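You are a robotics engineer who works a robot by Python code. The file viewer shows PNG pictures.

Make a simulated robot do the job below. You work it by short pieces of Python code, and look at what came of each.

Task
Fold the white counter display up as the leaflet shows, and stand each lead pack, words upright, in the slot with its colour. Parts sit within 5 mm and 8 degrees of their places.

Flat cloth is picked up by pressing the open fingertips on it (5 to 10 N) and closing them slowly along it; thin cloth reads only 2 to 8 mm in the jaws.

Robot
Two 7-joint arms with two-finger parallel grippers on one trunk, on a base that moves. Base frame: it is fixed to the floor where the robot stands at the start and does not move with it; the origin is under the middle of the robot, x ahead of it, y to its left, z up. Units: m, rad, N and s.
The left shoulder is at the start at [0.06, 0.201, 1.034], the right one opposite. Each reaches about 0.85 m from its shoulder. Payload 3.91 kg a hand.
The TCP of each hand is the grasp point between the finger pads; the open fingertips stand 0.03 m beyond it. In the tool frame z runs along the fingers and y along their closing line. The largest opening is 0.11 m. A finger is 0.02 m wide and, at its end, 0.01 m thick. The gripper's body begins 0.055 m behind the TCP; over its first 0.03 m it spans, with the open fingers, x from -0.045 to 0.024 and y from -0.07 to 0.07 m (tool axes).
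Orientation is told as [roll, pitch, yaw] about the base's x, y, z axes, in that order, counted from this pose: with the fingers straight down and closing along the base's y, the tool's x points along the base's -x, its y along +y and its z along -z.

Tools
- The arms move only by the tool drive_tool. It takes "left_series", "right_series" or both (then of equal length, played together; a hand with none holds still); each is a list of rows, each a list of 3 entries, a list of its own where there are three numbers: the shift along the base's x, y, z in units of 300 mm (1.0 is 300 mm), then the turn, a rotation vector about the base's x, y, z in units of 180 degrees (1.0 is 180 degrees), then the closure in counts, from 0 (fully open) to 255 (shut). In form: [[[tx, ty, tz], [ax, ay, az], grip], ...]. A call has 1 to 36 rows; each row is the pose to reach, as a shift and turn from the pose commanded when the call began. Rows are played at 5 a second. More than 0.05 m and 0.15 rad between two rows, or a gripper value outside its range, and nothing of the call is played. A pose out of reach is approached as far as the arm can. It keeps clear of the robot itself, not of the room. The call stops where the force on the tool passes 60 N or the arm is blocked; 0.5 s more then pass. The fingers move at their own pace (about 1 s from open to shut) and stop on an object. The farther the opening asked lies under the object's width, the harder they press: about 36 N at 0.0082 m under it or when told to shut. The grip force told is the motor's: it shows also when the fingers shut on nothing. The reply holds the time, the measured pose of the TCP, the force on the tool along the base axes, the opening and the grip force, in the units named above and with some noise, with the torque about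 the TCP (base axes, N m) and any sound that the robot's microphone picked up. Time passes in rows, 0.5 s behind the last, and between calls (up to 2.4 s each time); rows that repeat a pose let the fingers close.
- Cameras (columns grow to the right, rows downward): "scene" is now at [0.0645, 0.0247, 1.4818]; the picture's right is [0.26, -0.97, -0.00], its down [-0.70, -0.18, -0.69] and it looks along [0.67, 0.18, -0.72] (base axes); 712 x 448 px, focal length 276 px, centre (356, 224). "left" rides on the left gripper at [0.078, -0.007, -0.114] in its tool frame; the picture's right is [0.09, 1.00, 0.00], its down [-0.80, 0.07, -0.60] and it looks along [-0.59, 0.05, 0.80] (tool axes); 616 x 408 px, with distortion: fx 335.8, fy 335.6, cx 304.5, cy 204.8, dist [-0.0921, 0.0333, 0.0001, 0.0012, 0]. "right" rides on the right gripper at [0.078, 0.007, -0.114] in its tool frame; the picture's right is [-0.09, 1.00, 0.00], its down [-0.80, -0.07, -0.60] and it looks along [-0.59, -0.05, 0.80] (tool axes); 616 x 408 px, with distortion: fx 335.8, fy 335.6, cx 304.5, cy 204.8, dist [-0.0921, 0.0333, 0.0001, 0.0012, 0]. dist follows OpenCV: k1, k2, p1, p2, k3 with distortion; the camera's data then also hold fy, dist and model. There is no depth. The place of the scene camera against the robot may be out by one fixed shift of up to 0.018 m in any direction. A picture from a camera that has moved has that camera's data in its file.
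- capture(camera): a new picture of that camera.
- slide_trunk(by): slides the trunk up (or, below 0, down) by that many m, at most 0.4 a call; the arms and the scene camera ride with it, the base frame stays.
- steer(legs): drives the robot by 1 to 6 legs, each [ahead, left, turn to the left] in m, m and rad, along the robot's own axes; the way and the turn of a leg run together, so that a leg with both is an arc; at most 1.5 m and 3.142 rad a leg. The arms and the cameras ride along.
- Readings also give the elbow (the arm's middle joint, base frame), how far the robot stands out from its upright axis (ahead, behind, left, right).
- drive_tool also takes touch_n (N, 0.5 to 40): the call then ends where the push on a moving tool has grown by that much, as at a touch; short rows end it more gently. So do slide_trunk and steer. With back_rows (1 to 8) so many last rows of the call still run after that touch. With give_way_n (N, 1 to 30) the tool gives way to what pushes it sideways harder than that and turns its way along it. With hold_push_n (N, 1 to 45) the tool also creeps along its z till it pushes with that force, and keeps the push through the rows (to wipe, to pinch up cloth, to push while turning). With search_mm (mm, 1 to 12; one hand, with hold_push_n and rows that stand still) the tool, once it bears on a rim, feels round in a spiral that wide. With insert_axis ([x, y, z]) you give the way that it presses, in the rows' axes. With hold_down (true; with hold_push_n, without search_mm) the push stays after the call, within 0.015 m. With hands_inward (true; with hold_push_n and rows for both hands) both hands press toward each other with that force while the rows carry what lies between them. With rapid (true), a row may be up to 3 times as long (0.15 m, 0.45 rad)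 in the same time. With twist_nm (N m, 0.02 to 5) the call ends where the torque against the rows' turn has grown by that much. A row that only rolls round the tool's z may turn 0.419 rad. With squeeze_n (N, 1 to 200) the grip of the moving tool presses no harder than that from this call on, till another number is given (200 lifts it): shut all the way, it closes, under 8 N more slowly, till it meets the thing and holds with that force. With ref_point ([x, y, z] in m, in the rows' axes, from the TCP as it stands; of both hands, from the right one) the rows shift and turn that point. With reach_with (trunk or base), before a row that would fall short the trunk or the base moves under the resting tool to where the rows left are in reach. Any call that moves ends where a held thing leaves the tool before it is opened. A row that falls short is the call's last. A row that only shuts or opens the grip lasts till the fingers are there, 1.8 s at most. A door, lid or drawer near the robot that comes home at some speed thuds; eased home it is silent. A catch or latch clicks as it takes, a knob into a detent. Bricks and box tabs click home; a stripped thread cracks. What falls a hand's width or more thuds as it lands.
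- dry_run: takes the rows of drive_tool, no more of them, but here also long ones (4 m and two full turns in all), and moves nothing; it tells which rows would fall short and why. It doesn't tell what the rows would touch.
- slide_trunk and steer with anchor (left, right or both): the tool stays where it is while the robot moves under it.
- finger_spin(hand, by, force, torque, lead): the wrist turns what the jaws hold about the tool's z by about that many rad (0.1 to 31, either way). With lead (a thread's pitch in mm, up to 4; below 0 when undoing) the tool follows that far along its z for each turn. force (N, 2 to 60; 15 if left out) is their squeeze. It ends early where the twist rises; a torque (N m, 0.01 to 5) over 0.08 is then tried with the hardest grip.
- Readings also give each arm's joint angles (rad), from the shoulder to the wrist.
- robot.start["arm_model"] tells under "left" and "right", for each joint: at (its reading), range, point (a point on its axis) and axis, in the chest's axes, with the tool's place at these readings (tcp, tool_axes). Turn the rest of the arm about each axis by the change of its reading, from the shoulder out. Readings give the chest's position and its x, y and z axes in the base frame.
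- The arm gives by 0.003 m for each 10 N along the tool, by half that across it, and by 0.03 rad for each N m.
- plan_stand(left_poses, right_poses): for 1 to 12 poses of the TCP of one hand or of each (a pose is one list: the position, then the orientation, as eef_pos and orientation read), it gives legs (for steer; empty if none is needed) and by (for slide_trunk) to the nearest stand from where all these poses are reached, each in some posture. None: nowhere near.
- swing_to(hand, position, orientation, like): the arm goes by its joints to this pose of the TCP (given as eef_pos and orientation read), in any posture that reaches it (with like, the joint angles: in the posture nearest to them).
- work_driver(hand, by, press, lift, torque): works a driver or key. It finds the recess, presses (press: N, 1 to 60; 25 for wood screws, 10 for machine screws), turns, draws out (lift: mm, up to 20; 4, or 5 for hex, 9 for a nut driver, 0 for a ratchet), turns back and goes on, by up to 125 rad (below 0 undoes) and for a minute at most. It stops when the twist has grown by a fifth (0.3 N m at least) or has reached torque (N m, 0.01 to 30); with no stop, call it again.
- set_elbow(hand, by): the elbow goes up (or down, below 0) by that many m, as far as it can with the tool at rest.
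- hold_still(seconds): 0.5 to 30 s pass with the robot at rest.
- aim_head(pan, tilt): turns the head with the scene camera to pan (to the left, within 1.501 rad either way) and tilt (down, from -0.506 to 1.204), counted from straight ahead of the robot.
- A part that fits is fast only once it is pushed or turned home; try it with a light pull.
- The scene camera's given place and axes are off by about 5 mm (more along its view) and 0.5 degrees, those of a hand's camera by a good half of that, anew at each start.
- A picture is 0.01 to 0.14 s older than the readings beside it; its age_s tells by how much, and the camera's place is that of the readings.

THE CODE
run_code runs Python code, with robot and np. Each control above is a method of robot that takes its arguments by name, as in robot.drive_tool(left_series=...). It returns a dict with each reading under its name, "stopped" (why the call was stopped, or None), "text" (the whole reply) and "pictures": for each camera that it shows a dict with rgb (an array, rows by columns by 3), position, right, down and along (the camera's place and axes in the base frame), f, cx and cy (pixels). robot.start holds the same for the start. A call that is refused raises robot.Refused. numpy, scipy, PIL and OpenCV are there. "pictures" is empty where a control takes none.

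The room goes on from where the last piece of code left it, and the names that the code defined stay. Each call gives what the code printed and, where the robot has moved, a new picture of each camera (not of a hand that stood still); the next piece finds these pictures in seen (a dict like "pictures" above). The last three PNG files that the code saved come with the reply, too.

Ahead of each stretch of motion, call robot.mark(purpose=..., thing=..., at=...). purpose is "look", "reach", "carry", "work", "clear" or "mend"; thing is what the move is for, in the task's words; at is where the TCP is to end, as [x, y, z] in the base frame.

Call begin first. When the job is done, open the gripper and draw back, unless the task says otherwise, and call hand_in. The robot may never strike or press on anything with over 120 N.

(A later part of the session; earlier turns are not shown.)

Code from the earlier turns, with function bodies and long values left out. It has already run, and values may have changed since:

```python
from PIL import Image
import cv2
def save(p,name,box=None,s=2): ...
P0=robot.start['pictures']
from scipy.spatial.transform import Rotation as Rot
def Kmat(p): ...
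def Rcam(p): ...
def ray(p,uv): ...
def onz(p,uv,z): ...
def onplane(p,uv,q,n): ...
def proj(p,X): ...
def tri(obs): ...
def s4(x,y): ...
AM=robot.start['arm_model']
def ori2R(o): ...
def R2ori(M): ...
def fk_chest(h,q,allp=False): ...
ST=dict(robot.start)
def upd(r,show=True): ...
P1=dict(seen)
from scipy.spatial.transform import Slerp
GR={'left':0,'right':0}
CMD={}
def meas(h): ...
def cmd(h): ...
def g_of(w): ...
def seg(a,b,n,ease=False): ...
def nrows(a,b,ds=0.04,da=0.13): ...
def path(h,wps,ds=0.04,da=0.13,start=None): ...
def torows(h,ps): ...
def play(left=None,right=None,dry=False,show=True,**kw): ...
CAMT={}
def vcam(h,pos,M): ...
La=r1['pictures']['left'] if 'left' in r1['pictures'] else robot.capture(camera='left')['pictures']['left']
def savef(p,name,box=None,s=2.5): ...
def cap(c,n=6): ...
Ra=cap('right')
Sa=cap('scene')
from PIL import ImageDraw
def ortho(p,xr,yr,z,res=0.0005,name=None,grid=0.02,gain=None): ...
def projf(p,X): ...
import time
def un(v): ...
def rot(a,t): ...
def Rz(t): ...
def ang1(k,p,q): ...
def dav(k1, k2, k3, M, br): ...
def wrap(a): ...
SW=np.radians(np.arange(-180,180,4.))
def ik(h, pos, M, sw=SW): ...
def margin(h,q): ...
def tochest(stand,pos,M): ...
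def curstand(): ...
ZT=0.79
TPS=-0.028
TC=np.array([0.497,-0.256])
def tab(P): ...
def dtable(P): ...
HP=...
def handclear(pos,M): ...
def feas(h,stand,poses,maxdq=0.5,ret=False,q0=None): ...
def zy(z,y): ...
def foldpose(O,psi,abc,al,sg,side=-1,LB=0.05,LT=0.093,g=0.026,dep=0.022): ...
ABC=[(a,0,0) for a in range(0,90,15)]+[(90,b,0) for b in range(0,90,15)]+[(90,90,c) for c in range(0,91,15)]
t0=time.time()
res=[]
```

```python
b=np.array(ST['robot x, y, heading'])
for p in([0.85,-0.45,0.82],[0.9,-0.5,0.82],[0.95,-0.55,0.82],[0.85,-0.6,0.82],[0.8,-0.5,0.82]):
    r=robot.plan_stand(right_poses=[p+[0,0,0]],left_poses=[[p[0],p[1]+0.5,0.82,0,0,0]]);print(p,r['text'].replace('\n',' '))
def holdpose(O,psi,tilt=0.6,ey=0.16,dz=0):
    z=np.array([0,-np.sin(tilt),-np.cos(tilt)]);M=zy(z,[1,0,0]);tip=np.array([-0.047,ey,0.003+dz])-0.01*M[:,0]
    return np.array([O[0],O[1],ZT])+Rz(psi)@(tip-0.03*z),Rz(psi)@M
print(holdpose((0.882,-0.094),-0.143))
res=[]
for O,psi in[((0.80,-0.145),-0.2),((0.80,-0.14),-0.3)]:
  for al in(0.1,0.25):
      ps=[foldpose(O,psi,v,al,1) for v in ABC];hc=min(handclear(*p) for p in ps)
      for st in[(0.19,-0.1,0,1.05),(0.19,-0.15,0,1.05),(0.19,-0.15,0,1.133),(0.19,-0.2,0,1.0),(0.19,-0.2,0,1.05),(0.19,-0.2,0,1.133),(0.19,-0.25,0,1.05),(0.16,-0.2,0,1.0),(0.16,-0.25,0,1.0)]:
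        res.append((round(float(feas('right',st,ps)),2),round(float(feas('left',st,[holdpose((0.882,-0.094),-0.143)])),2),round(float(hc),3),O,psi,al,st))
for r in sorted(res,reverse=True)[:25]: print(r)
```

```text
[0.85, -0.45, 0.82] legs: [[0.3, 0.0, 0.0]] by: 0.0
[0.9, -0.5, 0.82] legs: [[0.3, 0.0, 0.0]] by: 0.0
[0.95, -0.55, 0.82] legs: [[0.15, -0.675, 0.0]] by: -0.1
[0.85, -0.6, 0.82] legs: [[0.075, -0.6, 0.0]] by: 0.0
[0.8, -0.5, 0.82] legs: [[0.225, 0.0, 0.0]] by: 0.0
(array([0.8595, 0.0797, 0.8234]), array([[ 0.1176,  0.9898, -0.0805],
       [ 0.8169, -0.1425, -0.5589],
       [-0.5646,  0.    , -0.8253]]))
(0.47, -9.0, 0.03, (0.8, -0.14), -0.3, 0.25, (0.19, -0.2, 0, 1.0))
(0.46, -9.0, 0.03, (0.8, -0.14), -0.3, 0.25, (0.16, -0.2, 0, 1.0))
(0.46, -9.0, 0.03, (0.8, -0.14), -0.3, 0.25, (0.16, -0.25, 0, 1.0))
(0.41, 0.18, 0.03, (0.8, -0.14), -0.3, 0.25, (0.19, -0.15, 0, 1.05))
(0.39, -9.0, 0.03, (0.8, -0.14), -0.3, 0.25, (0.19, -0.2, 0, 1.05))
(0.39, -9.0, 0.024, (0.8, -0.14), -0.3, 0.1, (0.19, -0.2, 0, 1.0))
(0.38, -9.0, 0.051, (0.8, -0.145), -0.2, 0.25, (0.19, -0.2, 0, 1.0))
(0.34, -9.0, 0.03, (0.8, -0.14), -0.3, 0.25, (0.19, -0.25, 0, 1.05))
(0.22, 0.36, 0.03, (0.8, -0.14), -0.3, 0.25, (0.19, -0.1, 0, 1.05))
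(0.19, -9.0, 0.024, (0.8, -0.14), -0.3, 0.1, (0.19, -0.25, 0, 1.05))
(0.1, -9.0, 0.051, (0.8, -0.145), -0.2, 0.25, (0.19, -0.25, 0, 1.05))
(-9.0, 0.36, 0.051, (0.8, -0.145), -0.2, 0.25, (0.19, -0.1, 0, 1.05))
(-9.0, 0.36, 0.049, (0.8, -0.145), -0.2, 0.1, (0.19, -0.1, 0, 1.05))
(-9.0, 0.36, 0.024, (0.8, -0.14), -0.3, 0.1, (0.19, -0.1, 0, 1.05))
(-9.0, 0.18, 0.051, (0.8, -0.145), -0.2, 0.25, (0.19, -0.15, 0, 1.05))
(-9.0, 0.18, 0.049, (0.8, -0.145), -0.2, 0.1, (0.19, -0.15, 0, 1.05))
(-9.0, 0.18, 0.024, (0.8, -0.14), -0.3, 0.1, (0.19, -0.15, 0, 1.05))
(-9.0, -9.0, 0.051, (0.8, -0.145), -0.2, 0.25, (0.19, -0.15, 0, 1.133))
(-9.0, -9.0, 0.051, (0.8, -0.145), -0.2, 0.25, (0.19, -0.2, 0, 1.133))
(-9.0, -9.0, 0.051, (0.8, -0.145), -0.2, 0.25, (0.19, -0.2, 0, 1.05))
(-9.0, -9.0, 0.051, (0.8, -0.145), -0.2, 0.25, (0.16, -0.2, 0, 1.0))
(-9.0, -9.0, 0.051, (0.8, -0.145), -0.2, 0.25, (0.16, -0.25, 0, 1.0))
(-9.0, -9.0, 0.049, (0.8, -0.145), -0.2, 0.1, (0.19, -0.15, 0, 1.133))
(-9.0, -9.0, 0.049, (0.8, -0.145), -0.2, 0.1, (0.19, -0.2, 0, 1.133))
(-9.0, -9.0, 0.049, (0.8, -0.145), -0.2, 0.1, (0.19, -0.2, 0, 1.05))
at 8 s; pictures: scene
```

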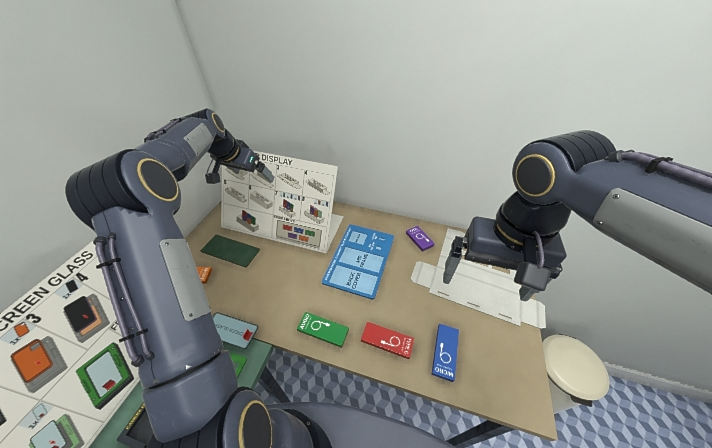

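```python
res=[]
for O,psi in[((0.795,-0.14),-0.3),((0.79,-0.15),-0.36)]:
  for al in(0.2,0.3):
      ps=[foldpose(O,psi,v,al,1) for v in ABC];hc=min(handclear(*p) for p in ps)
      for y in(-0.02,-0.06,-0.1,-0.14,-0.18):
       for hd in(-0.1,0,0.1):
        for z in(1.0,1.04):
          st=(round(0.53-np.sqrt(0.34**2-(y+0.2)**2),3).item(),y,hd,z)
          a,b=round(float(feas('right',st,ps)),2),round(float(feas('left',st,[holdpose((0.882,-0.094),-0.143)])),2)
          res.append((min(a,b),a,b,round(float(hc),3),O,psi,al,st))
res.sort(reverse=True)
for r in res[:14]: print(r)
r=res[0];print(feas('right',r[7],[foldpose(r[4],r[5],v,r[6],1) for v in ABC],ret=True)[1].round(2))
```

```text
(0.51, 0.51, 0.68, 0.032, (0.795, -0.14), -0.3, 0.3, (0.205, -0.1, -0.1, 1.0))
(0.5, 0.5, 0.56, 0.032, (0.795, -0.14), -0.3, 0.3, (0.195, -0.14, -0.1, 1.0))
(0.5, 0.5, 0.56, 0.029, (0.79, -0.15), -0.36, 0.3, (0.195, -0.14, -0.1, 1.0))
(0.49, 0.49, 0.79, 0.032, (0.795, -0.14), -0.3, 0.3, (0.22, -0.06, -0.1, 1.0))
(0.48, 0.48, 0.79, 0.029, (0.79, -0.15), -0.36, 0.3, (0.22, -0.06, -0.1, 1.0))
(0.47, 0.47, 0.73, 0.032, (0.795, -0.14), -0.3, 0.3, (0.22, -0.06, 0, 1.0))
(0.47, 0.47, 0.68, 0.029, (0.79, -0.15), -0.36, 0.3, (0.205, -0.1, -0.1, 1.0))
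(0.47, 0.47, 0.58, 0.032, (0.795, -0.14), -0.3, 0.3, (0.205, -0.1, 0, 1.0))
(0.46, 0.46, 0.79, 0.026, (0.79, -0.15), -0.36, 0.2, (0.22, -0.06, -0.1, 1.0))
(0.46, 0.46, 0.73, 0.029, (0.79, -0.15), -0.36, 0.3, (0.22, -0.06, 0, 1.0))
(0.45, 0.45, 0.73, 0.029, (0.795, -0.14), -0.3, 0.2, (0.22, -0.06, 0, 1.0))
(0.45, 0.45, 0.73, 0.029, (0.79, -0.15), -0.36, 0.3, (0.205, -0.1, -0.1, 1.04))
(0.45, 0.45, 0.58, 0.032, (0.795, -0.14), -0.3, 0.3, (0.22, -0.06, 0.1, 1.0))
(0.45, 0.45, 0.56, 0.026, (0.79, -0.15), -0.36, 0.2, (0.195, -0.14, -0.1, 1.0))
[[ 0.33  1.5  -0.    0.67 -1.72 -1.24  2.43 20.  ]
 [ 0.24  1.43 -0.21  0.77 -1.47 -1.37  2.15  8.  ]
 [ 0.28  1.33 -0.07  0.89 -1.55 -1.38  1.85 16.  ]
 [ 0.3   1.24  0.    1.03 -1.59 -1.41  1.55 20.  ]
 [ 0.37  1.16  0.16  1.17 -1.71 -1.4   1.25 28.  ]
 [ 0.43  1.09  0.24  1.31 -1.79 -1.42  0.95 32.  ]
 [ 0.54  1.07  0.4   1.43 -1.94 -1.37  0.67 40.  ]
 [ 0.65  1.1   0.56  1.49 -2.12 -1.31  0.45 48.  ]
 [ 0.52  1.03  0.33  1.53 -2.03 -1.45  0.1  36.  ]
 [ 0.63  1.07  0.48  1.57 -2.22 -1.35 -0.12 44.  ]
 [ 0.54  1.05  0.32  1.59 -2.2  -1.41 -0.45 36.  ]
 [ 0.55  1.07  0.31  1.59 -2.27 -1.36 -0.71 36.  ]
 [ 0.39  1.08  0.07  1.58 -2.17 -1.42 -1.07 24.  ]
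 [ 0.5   1.06  0.23  1.6  -2.3  -1.26 -1.24 32.  ]
 [ 0.38  1.01  0.08  1.64 -2.2  -1.26 -1.55 24.  ]
 [ 0.32  0.98  0.    1.67 -2.13 -1.23 -1.84 20.  ]
 [ 0.44  0.96  0.17  1.72 -2.21 -1.05 -2.05 28.  ]
 [ 0.57  0.96  0.34  1.76 -2.28 -0.89 -2.26 36.  ]
 [ 0.7   0.99  0.5   1.81 -2.34 -0.73 -2.49 44.  ]]
at 8 s; pictures: none, as the robot has not moved
```

```python
for st in[(0.2,-0.08,0,1.0),(0.2,-0.1,-0.05,1.0),(0.2,-0.1,-0.05,1.02),(0.195,-0.12,-0.08,1.02)]:
  for al in(0.2,0.3):
    ps=[foldpose((0.795,-0.14),-0.3,v,al,-1) for v in ABC]
    print(st,al,feas('right',st,ps),min(handclear(*p) for p in ps),feas('left',st,[holdpose((0.882,-0.094),-0.143)],ret=True))
print(feas('right',(0.2,-0.1,-0.05,1.0),ps,ret=True)[1].round(2)[::3])
```

```text
(0.2, -0.08, 0, 1.0) 0.2 0.4529772241899764 0.031024250062302906 (np.float64(0.5548718731844089), array([[ 0.0158,  1.2786, -0.3638,  0.5898,  0.5822,  1.4495, -1.9629,  0.    ]]))
(0.2, -0.08, 0, 1.0) 0.3 0.5998614523734204 0.030919922377565103 (np.float64(0.5548718731844089), array([[ 0.0158,  1.2786, -0.3638,  0.5898,  0.5822,  1.4495, -1.9629,  0.    ]]))
(0.2, -0.1, -0.05, 1.0) 0.2 0.43465281515783144 0.031024250062302906 (np.float64(0.6214455365433658), array([[ 0.2703,  1.2064,  0.2304,  0.6573,  0.0196,  1.3857, -1.8343, 32.    ]]))
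(0.2, -0.1, -0.05, 1.0) 0.3 0.5887842621484015 0.030919922377565103 (np.float64(0.6214455365433658), array([[ 0.2703,  1.2064,  0.2304,  0.6573,  0.0196,  1.3857, -1.8343, 32.    ]]))
(0.2, -0.1, -0.05, 1.02) 0.2 0.3325788559694312 0.031024250062302906 (np.float64(0.6168607292511323), array([[ 0.1671,  1.2348, -0.1411,  0.6518,  0.3695,  1.3836, -1.9671, 12.    ]]))
(0.2, -0.1, -0.05, 1.02) 0.3 0.5281392315461272 0.030919922377565103 (np.float64(0.6168607292511323), array([[ 0.1671,  1.2348, -0.1411,  0.6518,  0.3695,  1.3836, -1.9671, 12.    ]]))
(0.195, -0.12, -0.08, 1.02) 0.2 0.2657652247671287 0.031024250062302906 (np.float64(0.5878250731713157), array([[ 0.2322,  1.2263, -0.1359,  0.6227,  0.3605,  1.4164, -1.9895, 12.    ]]))
(0.195, -0.12, -0.08, 1.02) 0.3 0.4890254038143057 0.030919922377565103 (np.float64(0.5878250731713157), array([[ 0.2322,  1.2263, -0.1359,  0.6227,  0.3605,  1.4164, -1.9895, 12.    ]]))
[[ 0.38  1.47  0.    0.7   1.42  1.24  2.41 20.  ]
 [ 0.65  1.31  0.66  1.05  0.98  1.11  1.64 56.  ]
 [ 0.95  1.35  1.09  1.45  0.55  1.    0.99 80.  ]
 [ 1.04  1.4   1.13  1.59  0.27  1.06  0.33 84.  ]
 [ 1.07  1.45  1.08  1.6  -0.02  1.05 -0.36 84.  ]
 [ 1.1   1.39  1.12  1.69 -0.23  0.87 -0.94 84.  ]
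 [ 1.19  1.46  1.24  1.82 -0.58  0.64 -1.4  92.  ]]
at 8 s; pictures: none, as the robot has not moved
```

```python
robot.mark(purpose='reach',thing='white counter display',at=[0.86,0.08,0.83])
upd(robot.steer(legs=[[-0.022,-0.247,-0.05]]))
upd(robot.slide_trunk(by=-0.13),False)
upd(robot.aim_head(pan=0.03,tilt=0.82));CMD.clear()
P2={c:cap(c) for c in('scene','left','right')}
```

```text
t 9.8 stopped: None base [0.2039, -0.1014, -0.049] chest [0.2056, -0.0987, 1.1341]
  left [0.8697 0.3663 1.087 ] [ 0.    -0.496 -0.13 ] F [-0.1, 0.5, 0.1] open 0.1101 0.0 q [0.473, 0.744, 0.038, 0.888, -0.07, 0.932, -0.6]
  right [ 0.555  -0.2338  1.1973] [-0.002  0.001 -0.046] F [0.1, -0.1, 0.3] open 0.1102 0.1 q [-0.384, 0.148, 0.155, 1.782, -0.326, 1.407, 0.625]
t 13.1 stopped: None base [0.2039, -0.1013, -0.049] chest [0.2045, -0.0975, 1.0034]
  left [0.869  0.3671 0.9557] [ 0.    -0.496 -0.13 ] F [0.9, -0.1, -0.1] open 0.1101 0.0 q [0.473, 0.745, 0.037, 0.888, -0.07, 0.932, -0.6]
  right [ 0.5544 -0.2332  1.0668] [ 0.002  0.002 -0.049] F [0.2, 0.3, 0.1] open 0.1102 0.0 q [-0.379, 0.148, 0.159, 1.784, -0.326, 1.407, 0.625]
at 13 s; pictures: scene, right, left
```

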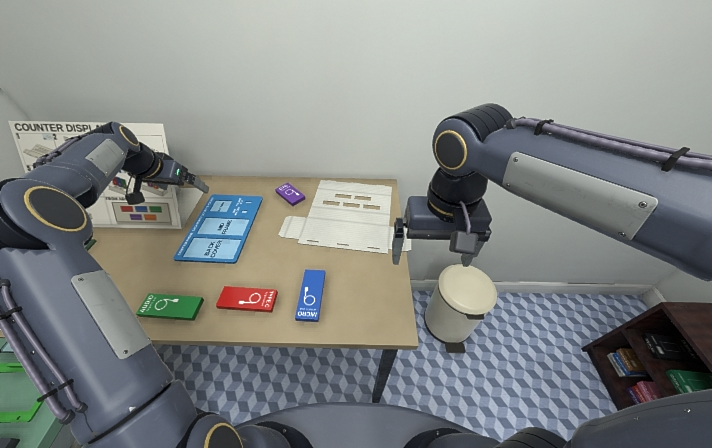

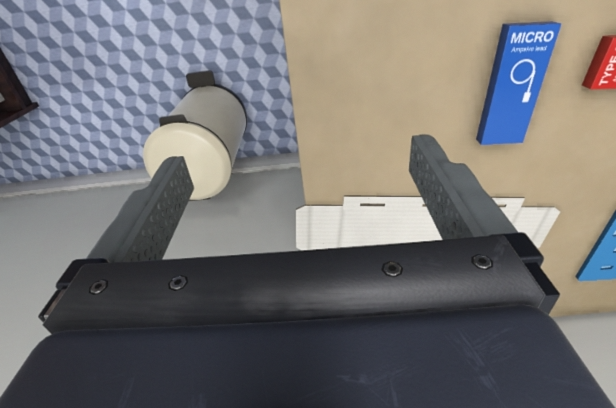

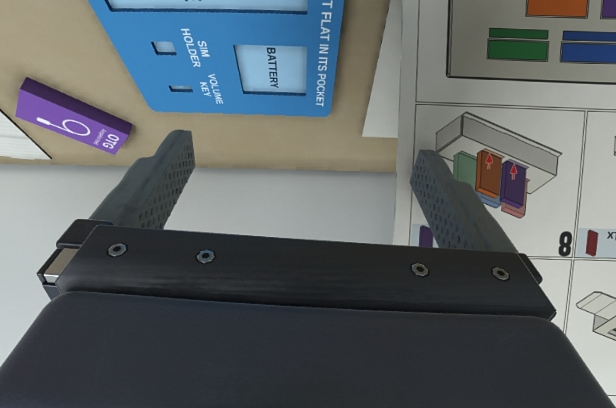

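```python
D=dict(W=0.134,LF=0.108,LS=0.094,LB=0.05,LT=0.093,LC=0.048,LE=0.046,LK=0.021,t=0.003)
def blank_edges(O,psi,z=None):
    W,LF,LS,LB,LT,LC,LE,LK=[D[k] for k in'W LF LS LB LT LC LE LK'.split()];E=[]
    def poly(p,close=True):
        for a,b in zip(p,p[1:]+(p[:1] if close else [])): E.append((a,b))
    poly([(-LF,-W),(-LF,W),(LB+LT+LC,W),(LB+LT+LC,-W)])
    for x in(0,LB,LB+LT): E.append(((x,-W),(x,W)))
    for y in(-0.092,0,0.092): poly([(-LS-.0025,y-.018),(-LS-.0025,y+.018),(-LS+.0025,y+.018),(-LS+.0025,y-.018)])
    for s in(1,-1):
        poly([(-0.002,s*W),(-0.002,s*(W+LE+LK)),(-0.091,s*(W+LE+LK)),(-0.091,s*W)],False);E.append(((-0.002,s*(W+LE)),(-0.091,s*(W+LE))))
    E=np.array(E);E=np.concatenate([E,np.zeros((len(E),2,1))],-1)
    return E@Rz(psi).T+[O[0],O[1],z or ZT+D['t']]
def overlay(p,E,name,box=None,s=3,col=(255,0,0),flip=False):
    im=Image.fromarray(p['rgb']);box=box or(0,0,im.width,im.height);im=im.crop(box);im=im.resize((int(im.width*s),int(im.height*s)),Image.LANCZOS);d=ImageDraw.Draw(im)
    for a,b in E:
        uv=projf(p,np.linspace(a,b,12));uv=uv[(np.abs(uv-300)<500).all(1)];uv=(uv+0.5-box[:2])*s
        if len(uv)>1: d.line([tuple(v) for v in uv],fill=col)
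    if flip: im=im.rotate(180)
    im.save(name)
O0,PS0=(0.882,-0.094),-0.143
hp=holdpose(O0,PS0);Ma=holdpose(O0,PS0,tilt=0.22)[1]
overlay(vcam('left',[0.865,0.11,0.985],Ma),blank_edges(O0,PS0),'a.png',s=1.5)
ps=path('left',[([0.865,0.11,0.985],Ma,0),(hp[0],hp[1],0)]);play(left=ps,dry=True);
```

```text
every row is in reach
at 13 s; pictures: scene, a.png
```

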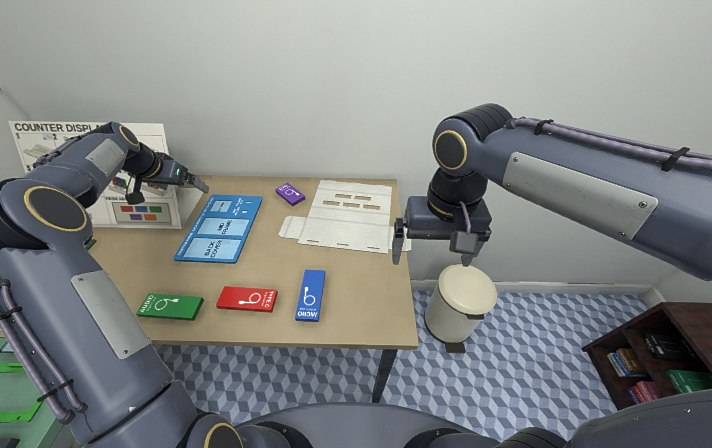

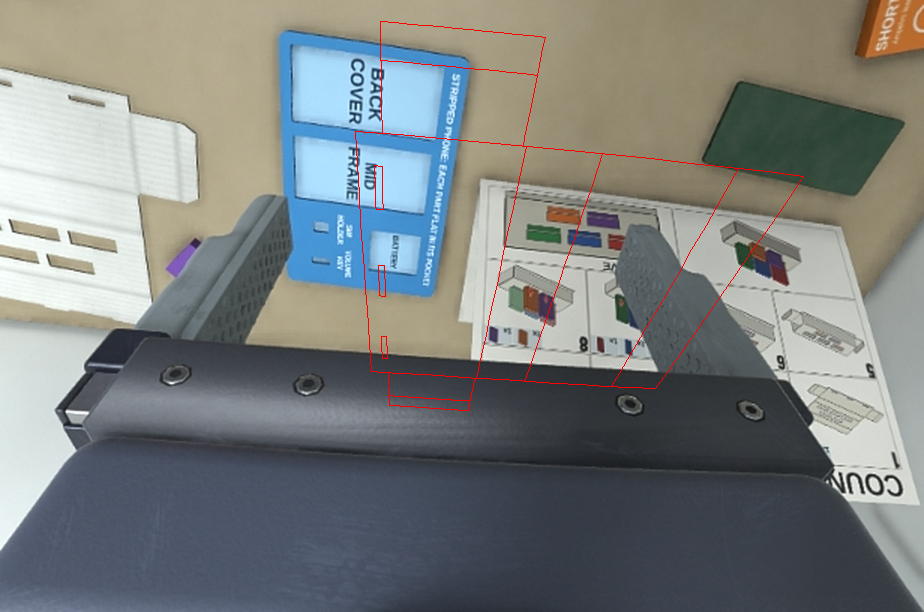

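```python
def fk(h,q,st=None,allp=False):
    st=st or curstand();Rb=Rz(st[2]);c=np.array([st[0],st[1],st[3]]);p,M,pts,ax=fk_chest(h,q,True)
    return (Rb@p+c,Rb@M,pts@Rb.T+c) if allp else (Rb@p+c,Rot.from_matrix(Rb@M).as_matrix())
def iksel(h,pose,sw=None,st=None,like=None):
    q,E,W=ik(h,*tochest(st or curstand(),pose[0],pose[1]))
    if sw is not None: return q[0,np.abs(SW-np.radians(sw)).argmin()]
    like=np.array(ST[h+'_joint angles']) if like is None else like
    q=q.reshape(-1,7);return q[(((q-like)**2).sum(1)+100*np.maximum(0,0.15-margin(h,q))).argmin()]
def resample(ps,start,ds=0.04,da=0.13,n=None):
    P=[start]+list(ps);c=np.r_[0,np.cumsum([max(np.linalg.norm(b[0]-a[0])/ds,np.linalg.norm(Rot.from_matrix(b[1]@a[1].T).as_rotvec())/da,1e-6) for a,b in zip(P,P[1:])])]
    n=n or int(np.ceil(c[-1]));t=np.linspace(0,c[-1],n+1)[1:];t[-1]=c[-1]
    Ms=Slerp(c,Rot.from_matrix([p[1] for p in P]))(t).as_matrix();X=np.array([p[0] for p in P])
    return [(np.array([np.interp(u,c,X[:,k]) for k in range(3)]),M,P[min(len(P)-1,np.searchsorted(c,u))][2]) for u,M in zip(t,Ms)]
def jpath(h,pose,g,sw=None,lift=(0,0,0),n=None,q0=None,start=None):
    q0=np.array(ST[h+'_joint angles']) if q0 is None else q0;q1=iksel(h,pose,sw,like=q0);s=start or (*cmd(h),GR[h]);e0=s[0]-fk(h,q0)[0];e1=pose[0]-fk(h,q1)[0]
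    ps=[]
    for t in np.linspace(0,1,41)[1:]:
        p,M=fk(h,q0+(q1-q0)*t);ps.append((p+e0*(1-t)+e1*t+np.array(lift)*np.sin(np.pi*t),M,g))
    ps[-1]=(np.array(pose[0]),pose[1],g);return resample(ps,s,n=n)
O1,PS1=(0.795,-0.14),-0.3
gp=foldpose(O1,PS1,(0,0,0),0.3,-1);pre=(gp[0]-0.06*gp[1][:,2]+[0,0,0.04],gp[1]);print(gp[0],pre[0])
pr=jpath('right',pre,g_of(0.05),sw=35,lift=(0,-0.03,0.02))
print(len(pr));
for p in pr[::3]: print(p[0],p[1][:,2],round(handclear(p[0],p[1]),3))
pl=path('left',[([0.865,0.11,0.985],Ma,0)]);print(len(pl))
play(left=pl,right=pr,dry=True);
play(right=pr[::3]+[(*foldpose(O1,PS1,v,0.3,-1),255) for v in ABC],dry=True);
```

```text
[ 0.9064 -0.3217  0.7915] [ 0.8725 -0.3712  0.8315]
28
[ 0.5635 -0.2291  1.0628] [-0.0446  0.056  -0.9974] 0.324
[ 0.5936 -0.2196  1.0509] [-0.1523  0.232  -0.9607] 0.298
[ 0.6279 -0.2143  1.038 ] [-0.2141  0.4126 -0.8854] 0.273
[ 0.6658 -0.214   1.0229] [-0.225   0.5851 -0.7791] 0.248
[ 0.7062 -0.2199  1.0045] [-0.1845  0.7369 -0.6504] 0.207
[ 0.7476 -0.2329  0.9818] [-0.0952  0.8557 -0.5087] 0.165
[ 0.7877 -0.2541  0.9536] [ 0.0361  0.9308 -0.3636] 0.13
[ 0.824  -0.2842  0.9194] [ 0.1992  0.9538 -0.2248] 0.109
[ 0.8533 -0.3234  0.8787] [ 0.3806  0.9192 -0.1011] 0.109
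[ 0.8725 -0.3712  0.8315] [ 0.5646  0.8253 -0.    ] 0.127
13
right hand would fall short: row 25 (row 25: joint 4 at its end (1 is at the shoulder); short by 0.02 m and 5.445 rad; another posture of the arm reaches the last pose; with reach_with the robot looks for a place from which the rows are in reach)
right hand would fall short: row 9, 14, 15, 16, 17 (row 9: joint 6 at its end (1 is at the shoulder); short by 0.054 m and 5.009 rad; another posture of the arm reaches the last pose; with reach_with the robot looks for a place from which the rows are in reach)
at 13 s; pictures: scene
```

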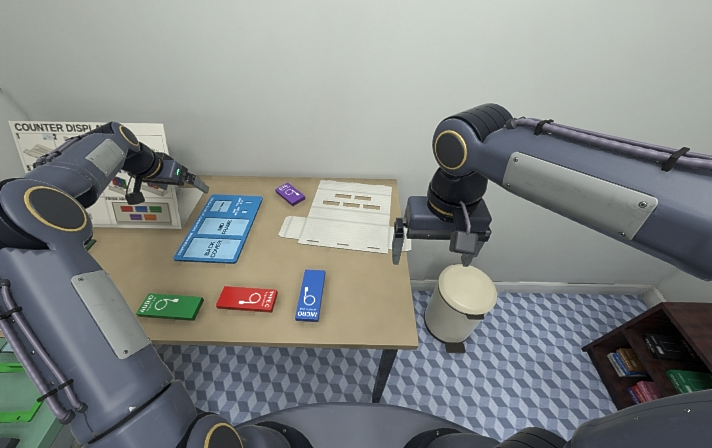

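```python
def torows(h,ps):
    p0,M0=cmd(h);out=[];prev=np.zeros(3)
    for p,M,g in ps:
        rv=Rot.from_matrix(M@M0.T).as_rotvec();n=np.linalg.norm(rv)
        if n>1e-6:
            r2=rv-2*np.pi*rv/n
            if np.linalg.norm(r2-prev)<np.linalg.norm(rv-prev): rv=r2
        prev=rv;out.append([[float(v) for v in (p-p0)/0.3],[float(v) for v in rv/np.pi],int(g)])
    return out
play(left=pl,right=pr,dry=True);
play(right=pr[::3]+[(*foldpose(O1,PS1,v,0.3,-1),255) for v in ABC],dry=True);
```

```text
every row is in reach
every row is in reach
at 13 s; pictures: scene
```

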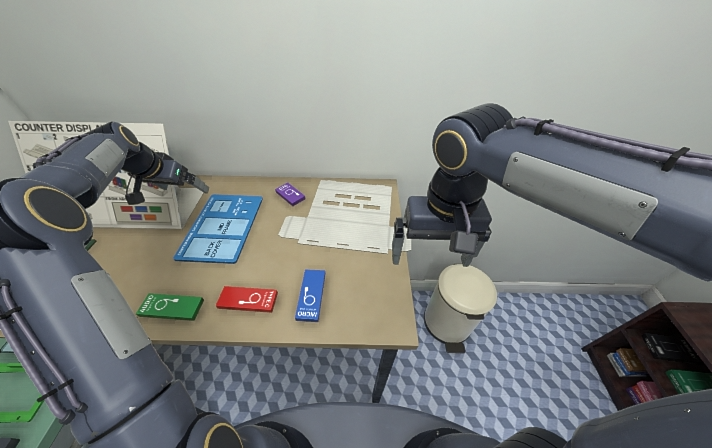

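```python
_cap=cap
def cap(c,n=6):
    p=_cap(c,n)
    if c!='scene':
        C=Rcam(p);M=C@CAMT[c][1].T;p['tcp']=(p['position']-M@CAMT[c][0],M)
    p['cam']=c;return p
robot.mark(purpose='reach',thing='white counter display',at=[0.86,0.08,0.825])
pl=resample(pl,(*cmd('left'),0),n=14)
play(left=pl,right=pr[:14])
P3={c:cap(c) for c in('scene','left','right')}
ortho(P3['left'],(0.73,1.12),(-0.3,0.2),0.793,name='a.png',res=0.00033)
```

```text
t 16.9 stopped: None base [0.2039, -0.1013, -0.049] chest [0.2062, -0.0991, 1.0036]
  left [0.8673 0.1116 0.985 ] [ 0.004 -0.225 -1.713] F [-0.5, 0.4, 0.3] open 0.1101 0.0 q [0.093, 0.993, 0.244, 0.536, -0.332, 1.642, -1.639]
  right [ 0.7211 -0.2239  0.9972] [-0.359  0.869 -1.822] F [-0.3, 0.0, -0.3] open 0.0499 0.0 q [-0.003, 0.691, -0.049, 1.302, 0.571, 1.429, 1.443]
  > left joints allow a turn about the tool's z of: [1.396, -4.712]
  > right joints allow a turn about the tool's z of: [1.745, -5.411]
at 17 s; pictures: scene, right, left, a.png
```

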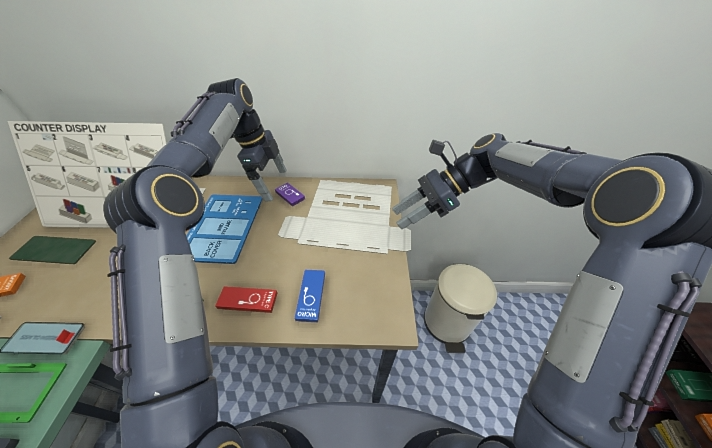

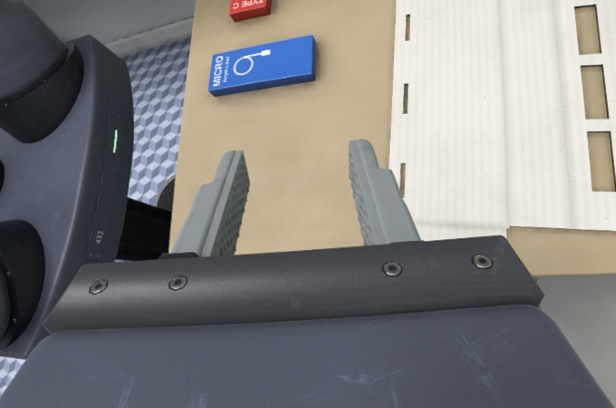

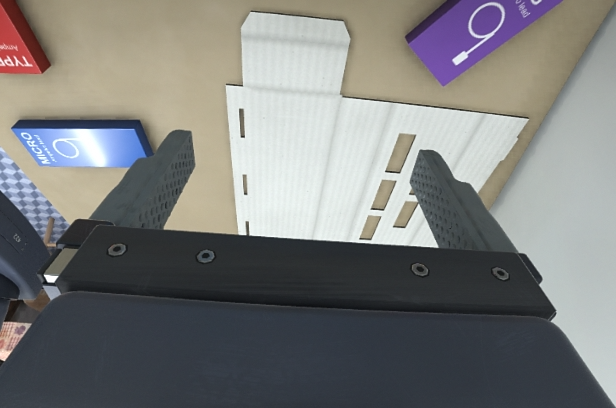

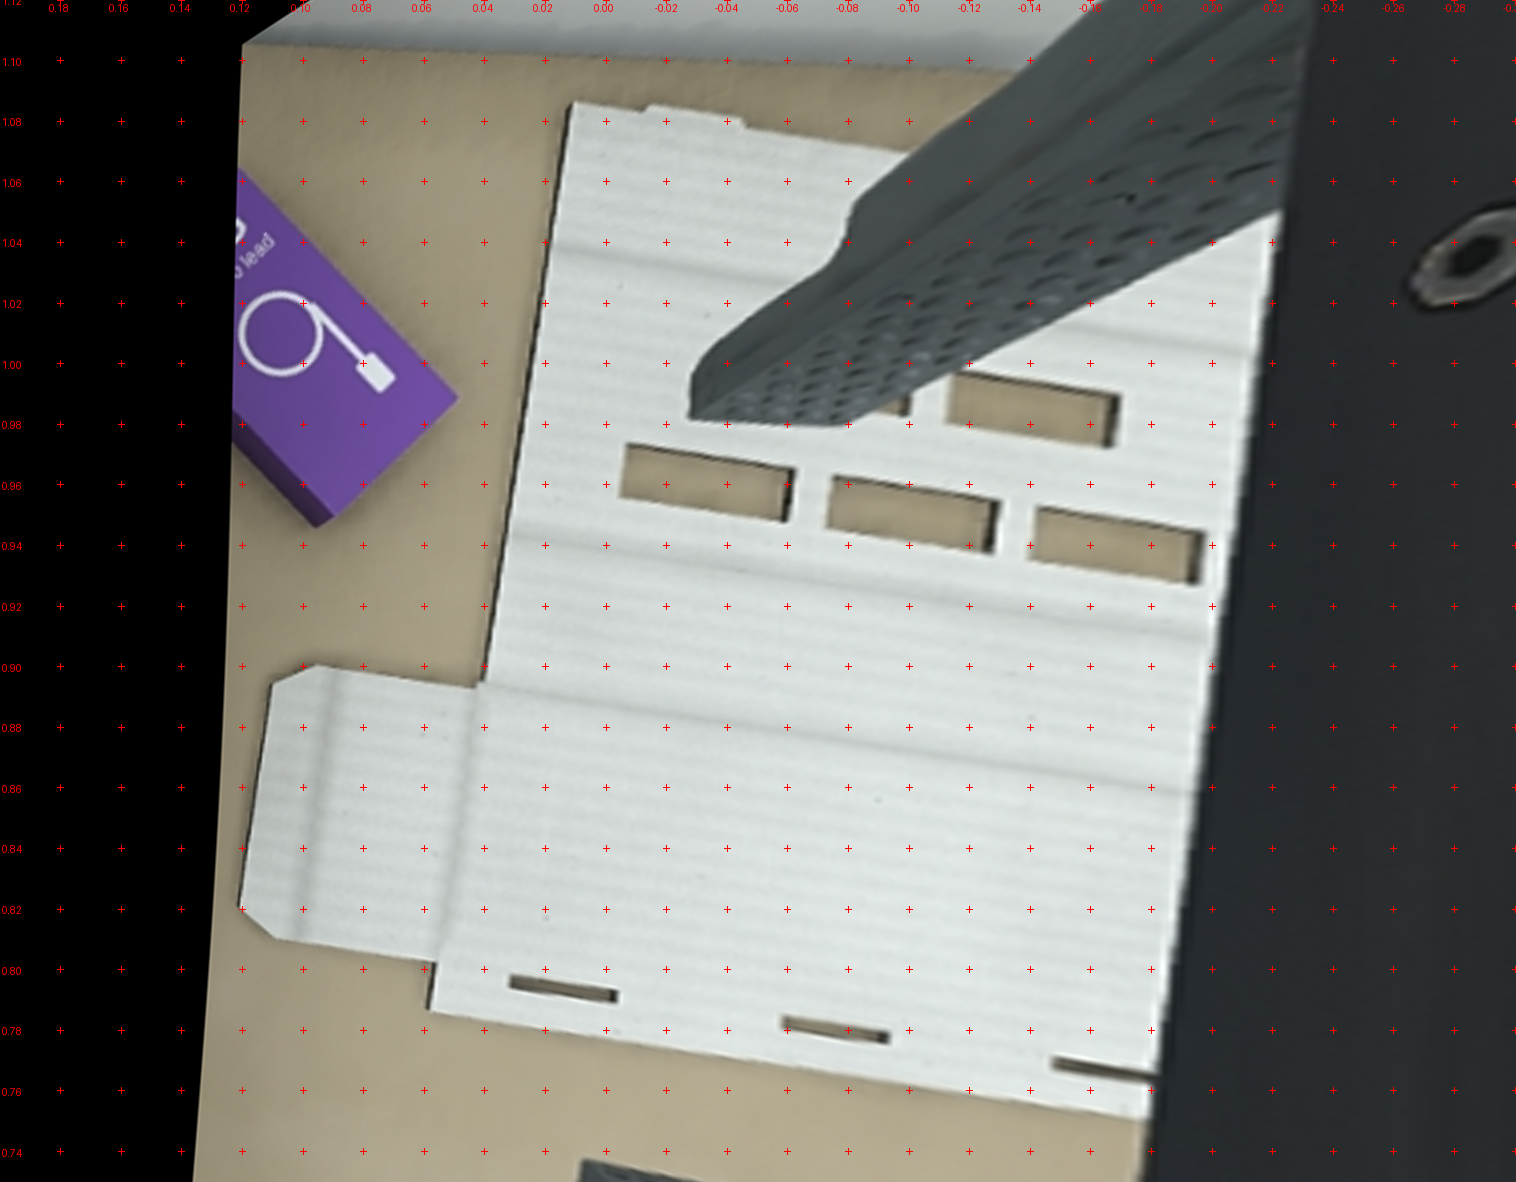

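```python
from scipy.optimize import least_squares
VIEWS=[]
for nm,P in(('0',P0),('1',dict(scene=Sa,left=P1['left'],right=Ra)),('a',dict(left=La)),('2',P2),('3',P3)):
    for c,p in P.items(): p['cam']=c;VIEWS.append((c[0]+nm,c,p))
def patch(p,X,half,res):
    g=np.arange(half,-half,-res);A,B=np.meshgrid(g,g,indexing='ij');P=np.stack([X[0]+A,X[1]+B,np.full_like(A,X[2])],-1)
    uv=projf(p,P.reshape(-1,3)).reshape(*A.shape,2).astype(np.float32)
    return cv2.remap(p['rgb'].astype(np.float32).mean(-1),uv[...,0],uv[...,1],cv2.INTER_CUBIC)
def match(pref,X,p,half=0.018,srch=0.025,res=0.0004):
    T=cv2.GaussianBlur(patch(pref,X,half,res),(0,0),2);I=cv2.GaussianBlur(patch(p,X,half+srch,res),(0,0),2)
    C=cv2.matchTemplate(I,T,cv2.TM_CCOEFF_NORMED);i,j=np.unravel_index(C.argmax(),C.shape)
    if not(0<i<C.shape[0]-1 and 0<j<C.shape[1]-1): return None,0
    f=lambda a,b,c:0.5*(a-c)/(a-2*b+c-1e-9)
    di,dj=i+f(*C[i-1:i+2,j]),j+f(*C[i,j-1:j+2]);Y=np.array([X[0]+srch-di*res,X[1]+srch-dj*res,X[2]])
    return projf(p,Y)[0],C.max()
def via(p,xy,z0,z): return onz(p,projf(p,np.array([*xy,z0]))[0],z)
FE=[(Ra,via(Ra,(0.573,0),0.79,.805),.014),(Ra,via(Ra,(0.607,-0.002),0.79,.805),.02),(Ra,via(Ra,(0.63,0.002),0.79,.805),.018),(Ra,via(Ra,(0.608,0.104),0.79,.805),.014),(Ra,via(Ra,(0.611,0.14),0.79,.805),.02),(Ra,via(Ra,(0.598,0.36),0.79,.805),.02),(Ra,via(Ra,(0.598,0.394),0.79,.805),.014),
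(P1['left'],np.array([0.77,0.3,.793]),.026),(P1['left'],np.array([0.856,0.292,.793]),.026),(P1['left'],np.array([0.948,0.328,.793]),.02),(P1['left'],via(P1['left'],(0.98,0.265),.79,.797),.014),(P1['left'],via(P1['left'],(0.925,0.272),.79,.797),.016),
(P3['left'],via(P3['left'],(1.008,0.094),.793,.805),.018),
(Ra,via(Ra,(0.803,0.01),.79,.793),.022),(Ra,via(Ra,(0.79,-0.081),.79,.793),.022),(Ra,via(Ra,(0.777,-0.171),.79,.793),.022),(Ra,via(Ra,(0.971,-0.038),.79,.792),.033),(Ra,via(Ra,(0.961,-0.106),.79,.792),.033),(Ra,via(Ra,(0.951,-0.175),.79,.792),.033)]
OBS=[]
for k,(pref,X,hf) in enumerate(FE):
    s=''
    for vi,(nm,c,p) in enumerate(VIEWS):
        uv,sc=match(pref,X,p,hf,0.03 if c=='scene' else 0.012)
        if sc>0.8: OBS.append((k,vi,uv));s+=' %s:%.2f(%d,%d)'%(nm,sc,*((onz(p,uv,X[2])-X)[:2]*1000).round())
    print(k,s)
for h in('left','right'): print(projf(vcam(h,np.zeros(3),np.eye(3)),np.array([[x,y,0.03] for y in(-.055,.055) for x in(.01,-.01)])).round(1).tolist())
save(P3['left'],'a.png',(130,110,230,210),8);save(P3['left'],'b.png',(390,130,490,230),8)
```

```text
0  r0:0.93(3,4) l0:0.94(-1,6) s1:0.87(-4,8) r1:1.00(0,0) s2:0.90(3,16) r2:0.96(-1,3) s3:0.87(3,17) l3:0.81(-9,3)
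1  s0:0.88(7,12) r0:0.97(3,4) l0:0.98(-1,6) s1:0.93(-3,8) r1:1.00(0,0) s2:0.93(4,17) r2:0.99(-1,3) s3:0.92(4,17)
2  s0:0.93(8,12) r0:0.98(3,4) l0:0.98(-1,6) s1:0.96(-3,8) r1:1.00(0,0) s2:0.95(5,17) r2:0.98(-1,3) s3:0.95(5,17)
3  s1:0.89(-2,10) r1:1.00(0,0) s2:0.88(5,20) s3:0.90(6,20)
4  s0:0.85(9,16) l0:0.98(0,6) s1:0.93(-2,10) r1:1.00(0,0) s2:0.93(6,21) s3:0.90(6,21)
5  s0:0.84(12,24) l0:0.97(1,7) s1:0.93(0,16) r1:1.00(0,0)
6  l0:0.96(1,8) s1:0.86(0,17) r1:1.00(0,0)
7  s1:0.81(5,11) l1:1.00(0,0) r1:0.97(2,-3) s2:0.81(16,25)
8  s1:0.82(7,12) l1:1.00(0,0) s2:0.82(20,25) s3:0.81(20,25)
9  s1:0.86(10,12) l1:1.00(0,0) la:0.96(2,-1) s2:0.85(21,27) l2:0.91(5,-1) s3:0.85(23,27)
10  s0:0.89(24,17) s1:0.87(12,11) l1:1.00(0,0) la:0.97(2,-2) s2:0.87(26,24) l2:0.96(5,-2) s3:0.85(26,24)
11  s0:0.88(23,17) s1:0.88(9,11) l1:1.00(0,0) la:0.97(2,-1) s2:0.88(24,24) l2:0.96(5,-2) s3:0.87(24,24)
12  s1:0.82(11,7) la:0.96(3,-2) s2:0.81(26,17) l2:0.96(7,-5) s3:0.82(26,16) l3:1.00(0,0)
13  s0:0.91(10,11) s1:0.96(0,9) l1:0.98(-4,4) r1:1.00(0,0) s2:0.95(10,16) s3:0.94(10,16) l3:0.96(-7,3)
14  s0:0.93(9,11) s1:0.95(-2,7) r1:1.00(0,0) s2:0.95(8,14) s3:0.94(8,14) l3:0.97(-8,4)
15  s0:0.89(8,17) l0:0.97(-4,8) s1:0.97(-3,6) r1:1.00(0,0) s2:0.94(6,12) r2:0.97(-2,2) s3:0.94(6,12)
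16  s0:0.96(14,11) l1:0.98(-6,4) r1:1.00(0,0) s2:0.96(15,15) s3:0.97(15,15)
17  s0:0.95(12,10) l1:0.89(-6,6) r1:1.00(0,0) s2:0.96(13,12) s3:0.96(13,13) l3:0.90(-9,2)
18  s0:0.95(10,9) r1:1.00(0,0) s2:0.96(11,11) s3:0.96(11,11) l3:0.95(-9,3)
[[188.4, 132.4], [192.7, 169.5], [420.5, 151.1], [409.4, 185.8]]
[[188.0, 149.8], [199.1, 184.7], [421.2, 130.9], [416.8, 168.2]]
at 17 s; pictures: a.png, b.png
```

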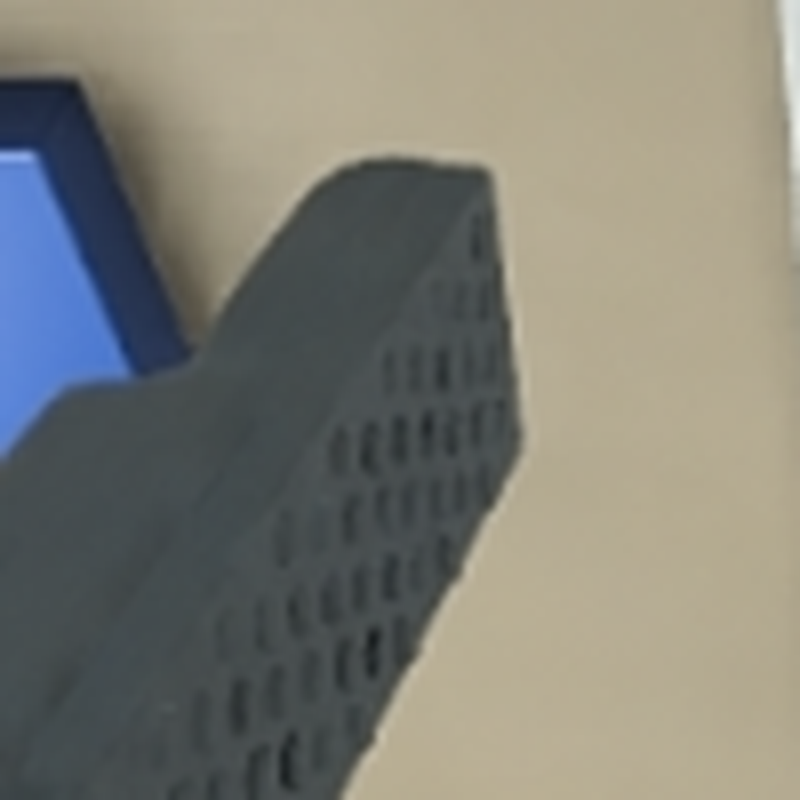

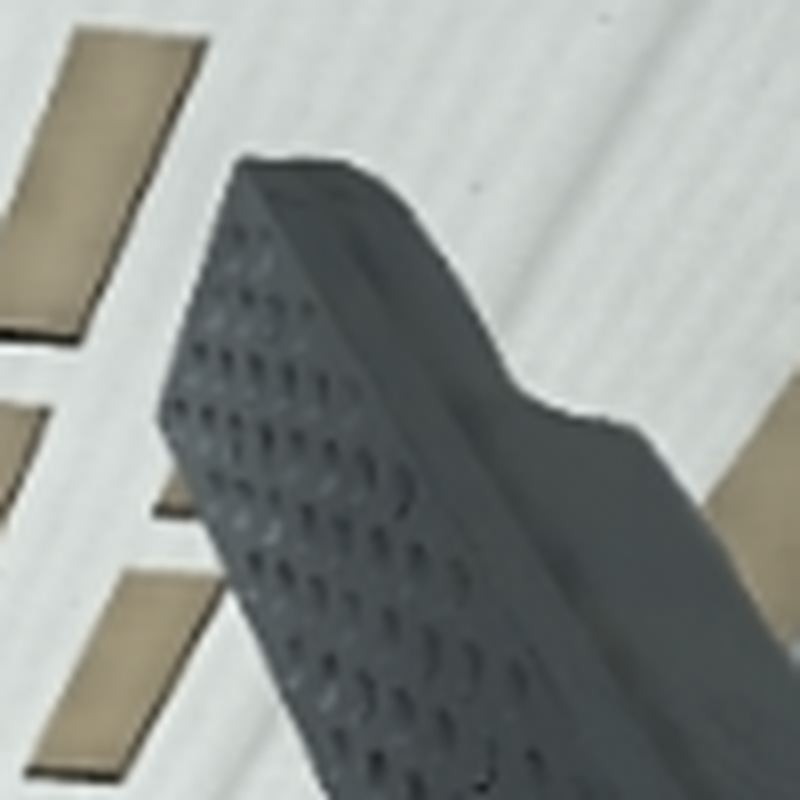

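```python
FT={'left':np.array([(190.8,130.8),(194.9,165.1),(419.5,149.1),(409.1,181.8)]),'right':np.array([(182.5,156),(193.3,187.8),(412,135.7),(408.7,169.8)])}
def adj(p,m,w=None):
    q=dict(p);C=Rcam(p);pos=p['position']+C@m[:3];C=C@Rot.from_rotvec(m[3:]).as_matrix()
    if w is not None: pos=pos+w[:3];C=Rot.from_rotvec(w[3:]).as_matrix()@C
    q['position']=pos;q['right'],q['down'],q['along']=C.T;return q
CI={'left':0,'right':1,'scene':2};nv=len(VIEWS);nf=len(FE);zg=[0]*7+[1]*3+[2]*2+[0]+[3]*6
SI={'0':0,'1':1,'a':1}
def unpack(x): return x[:18].reshape(3,6),x[18:18+6*nv].reshape(nv,6),x[18+6*nv:18+6*nv+2*nf].reshape(nf,2),x[-12:-8],x[-8:-6],x[-6:].reshape(2,3)
def resid(x):
    m,w,F,z,ft,so=unpack(x);r=[];V=[]
    for i,(nm,c,p) in enumerate(VIEWS):
        ww=w[i].copy()
        if nm[1] in SI:
            s=so[SI[nm[1]]];ww[:2]+=s[:2]+s[2]*np.array([-p['position'][1],p['position'][0]]);ww[5]+=s[2]
        V.append(adj(p,m[CI[c]],ww))
    for k,vi,uv in OBS: r+=list((projf(V[vi],np.array([*(FE[k][1][:2]+F[k]),z[zg[k]]]))[0]-uv)/(0.25 if k<13 else 0.5))
    for h in FT: r+=list((projf(adj(vcam(h,np.zeros(3),np.eye(3)),m[CI[h]]),np.array([[x_,y,0.03+ft[1]] for y in(-.055,.055) for x_ in(.01+ft[0],-.01-ft[0])]))-FT[h]).ravel()/0.5)
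    r+=list((m[:2]/([.003]*3+[.006]*3)).ravel())+list(m[2]/([.012]*3+[.009]*3))+list((w/([.0007]*3+[.0012]*3)).ravel())+list(ft/[.002,.001])+list((so/[.002,.002,.002]).ravel())
    return np.array(r)
x0=np.zeros(18+6*nv+2*nf+12);x0[-12:-8]=[.805,.793,.797,.792]
sol=least_squares(resid,x0,x_scale=0.001,loss='soft_l1');m,w,F,z,ft,so=unpack(sol.x)
sd=np.sqrt(np.diag(np.linalg.inv(sol.jac.T@sol.jac)))
print(m*1000,'\n',sd[:18].reshape(3,6)*1000,'\nz',z,sd[-12:-8],'ft',ft,'\nso',so*1000,'rms',np.sqrt(np.mean(sol.fun[:2*len(OBS)]**2)));print((w*1000).round(1))
MNT={c:m[CI[c]].copy() for c in CI}
def cal(p): return adj(p,MNT[p['cam']])
```

```text
[[-0.3209  1.8436 -2.2691 -0.1258 -0.2172 -0.0878]
 [ 2.5433 -1.6025 -1.9761 -0.1469  4.7749  8.0038]
 [-1.1426  5.4879 17.3288 -2.3752  8.6111 -6.2523]] 
 [[0.378  0.6586 0.7772 2.2817 1.9265 1.3799]
 [0.4301 0.6736 0.7838 2.3141 2.2054 1.526 ]
 [1.6647 1.8775 1.3451 2.0718 2.0624 1.6562]] 
z [0.8124 0.8005 0.8044 0.7991] [0.0013 0.0014 0.0014 0.0014] ft [-0.0006 -0.0001] 
so [[-0.4631 -1.2222 -0.44  ]
 [-0.2581  0.0377 -0.6393]] rms 0.4713030279774299
[[ 0.1 -0.1  0.1 -0.1 -0.5 -0.3]
 [-0.1  0.1 -0.1  0.1  0.3  0.2]
 [ 0.  -0.2  0.1 -0.5 -0.1  0.1]
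 [ 0.5 -0.2 -0.  -0.4 -0.7 -0.1]
 [-0.1  0.5  0.9  0.1 -0.3 -0.4]
 [-0.  -0.2  0.1 -0.2 -0.1 -0.5]
 [-0.3 -0.  -0.2 -0.   0.6  0.1]
 [-0.2  0.2 -0.1  0.3  0.5  0.1]
 [-0.3 -0.1 -0.6  0.1  0.5  0.2]
 [ 0.2  0.4 -0.   0.3 -0.2  0.3]
 [-0.2  0.2 -0.1  0.3  0.4  0.2]
 [ 0.9 -0.6  0.  -0.5 -0.6  0.2]
 [-0.   0.  -0.  -0.   0.   0. ]]
at 17 s; pictures: none, as the robot has not moved
```

```python
ZT=0.7972
def orthoF(p,O,Rf,ur,vr,res=0.0003,name=None,grid=0.01,gain=None):
    # plane through O spanned by Rf[:,0] (up in picture) and Rf[:,1] (left)
    q=dict(p);q['position']=Rf.T@(p['position']-np.array(O));C=Rf.T@Rcam(p);q['right'],q['down'],q['along']=C.T
    return ortho(q,ur,vr,0,res,name,grid,gain)
def samp(p,P):
    uv=projf(p,P.reshape(-1,3)).reshape(*P.shape[:2],2).astype(np.float32);return cv2.remap(p['rgb'].astype(np.float32),uv[...,0],uv[...,1],cv2.INTER_CUBIC)
L3=cal(P3['left']);R3=cal(P3['right'])
O0=np.array([0.876,-0.087,0.800]);PS0=-0.152
orthoF(L3,O0,Rz(PS0),(-0.12,0.205),(-0.15,0.21),0.00025,'a.png')
orthoF(R3,O0,Rz(PS0),(-0.12,0.205),(-0.15,0.21),0.00025,'b.png')
```

```text
at 17 s; pictures: a.png, b.png
```

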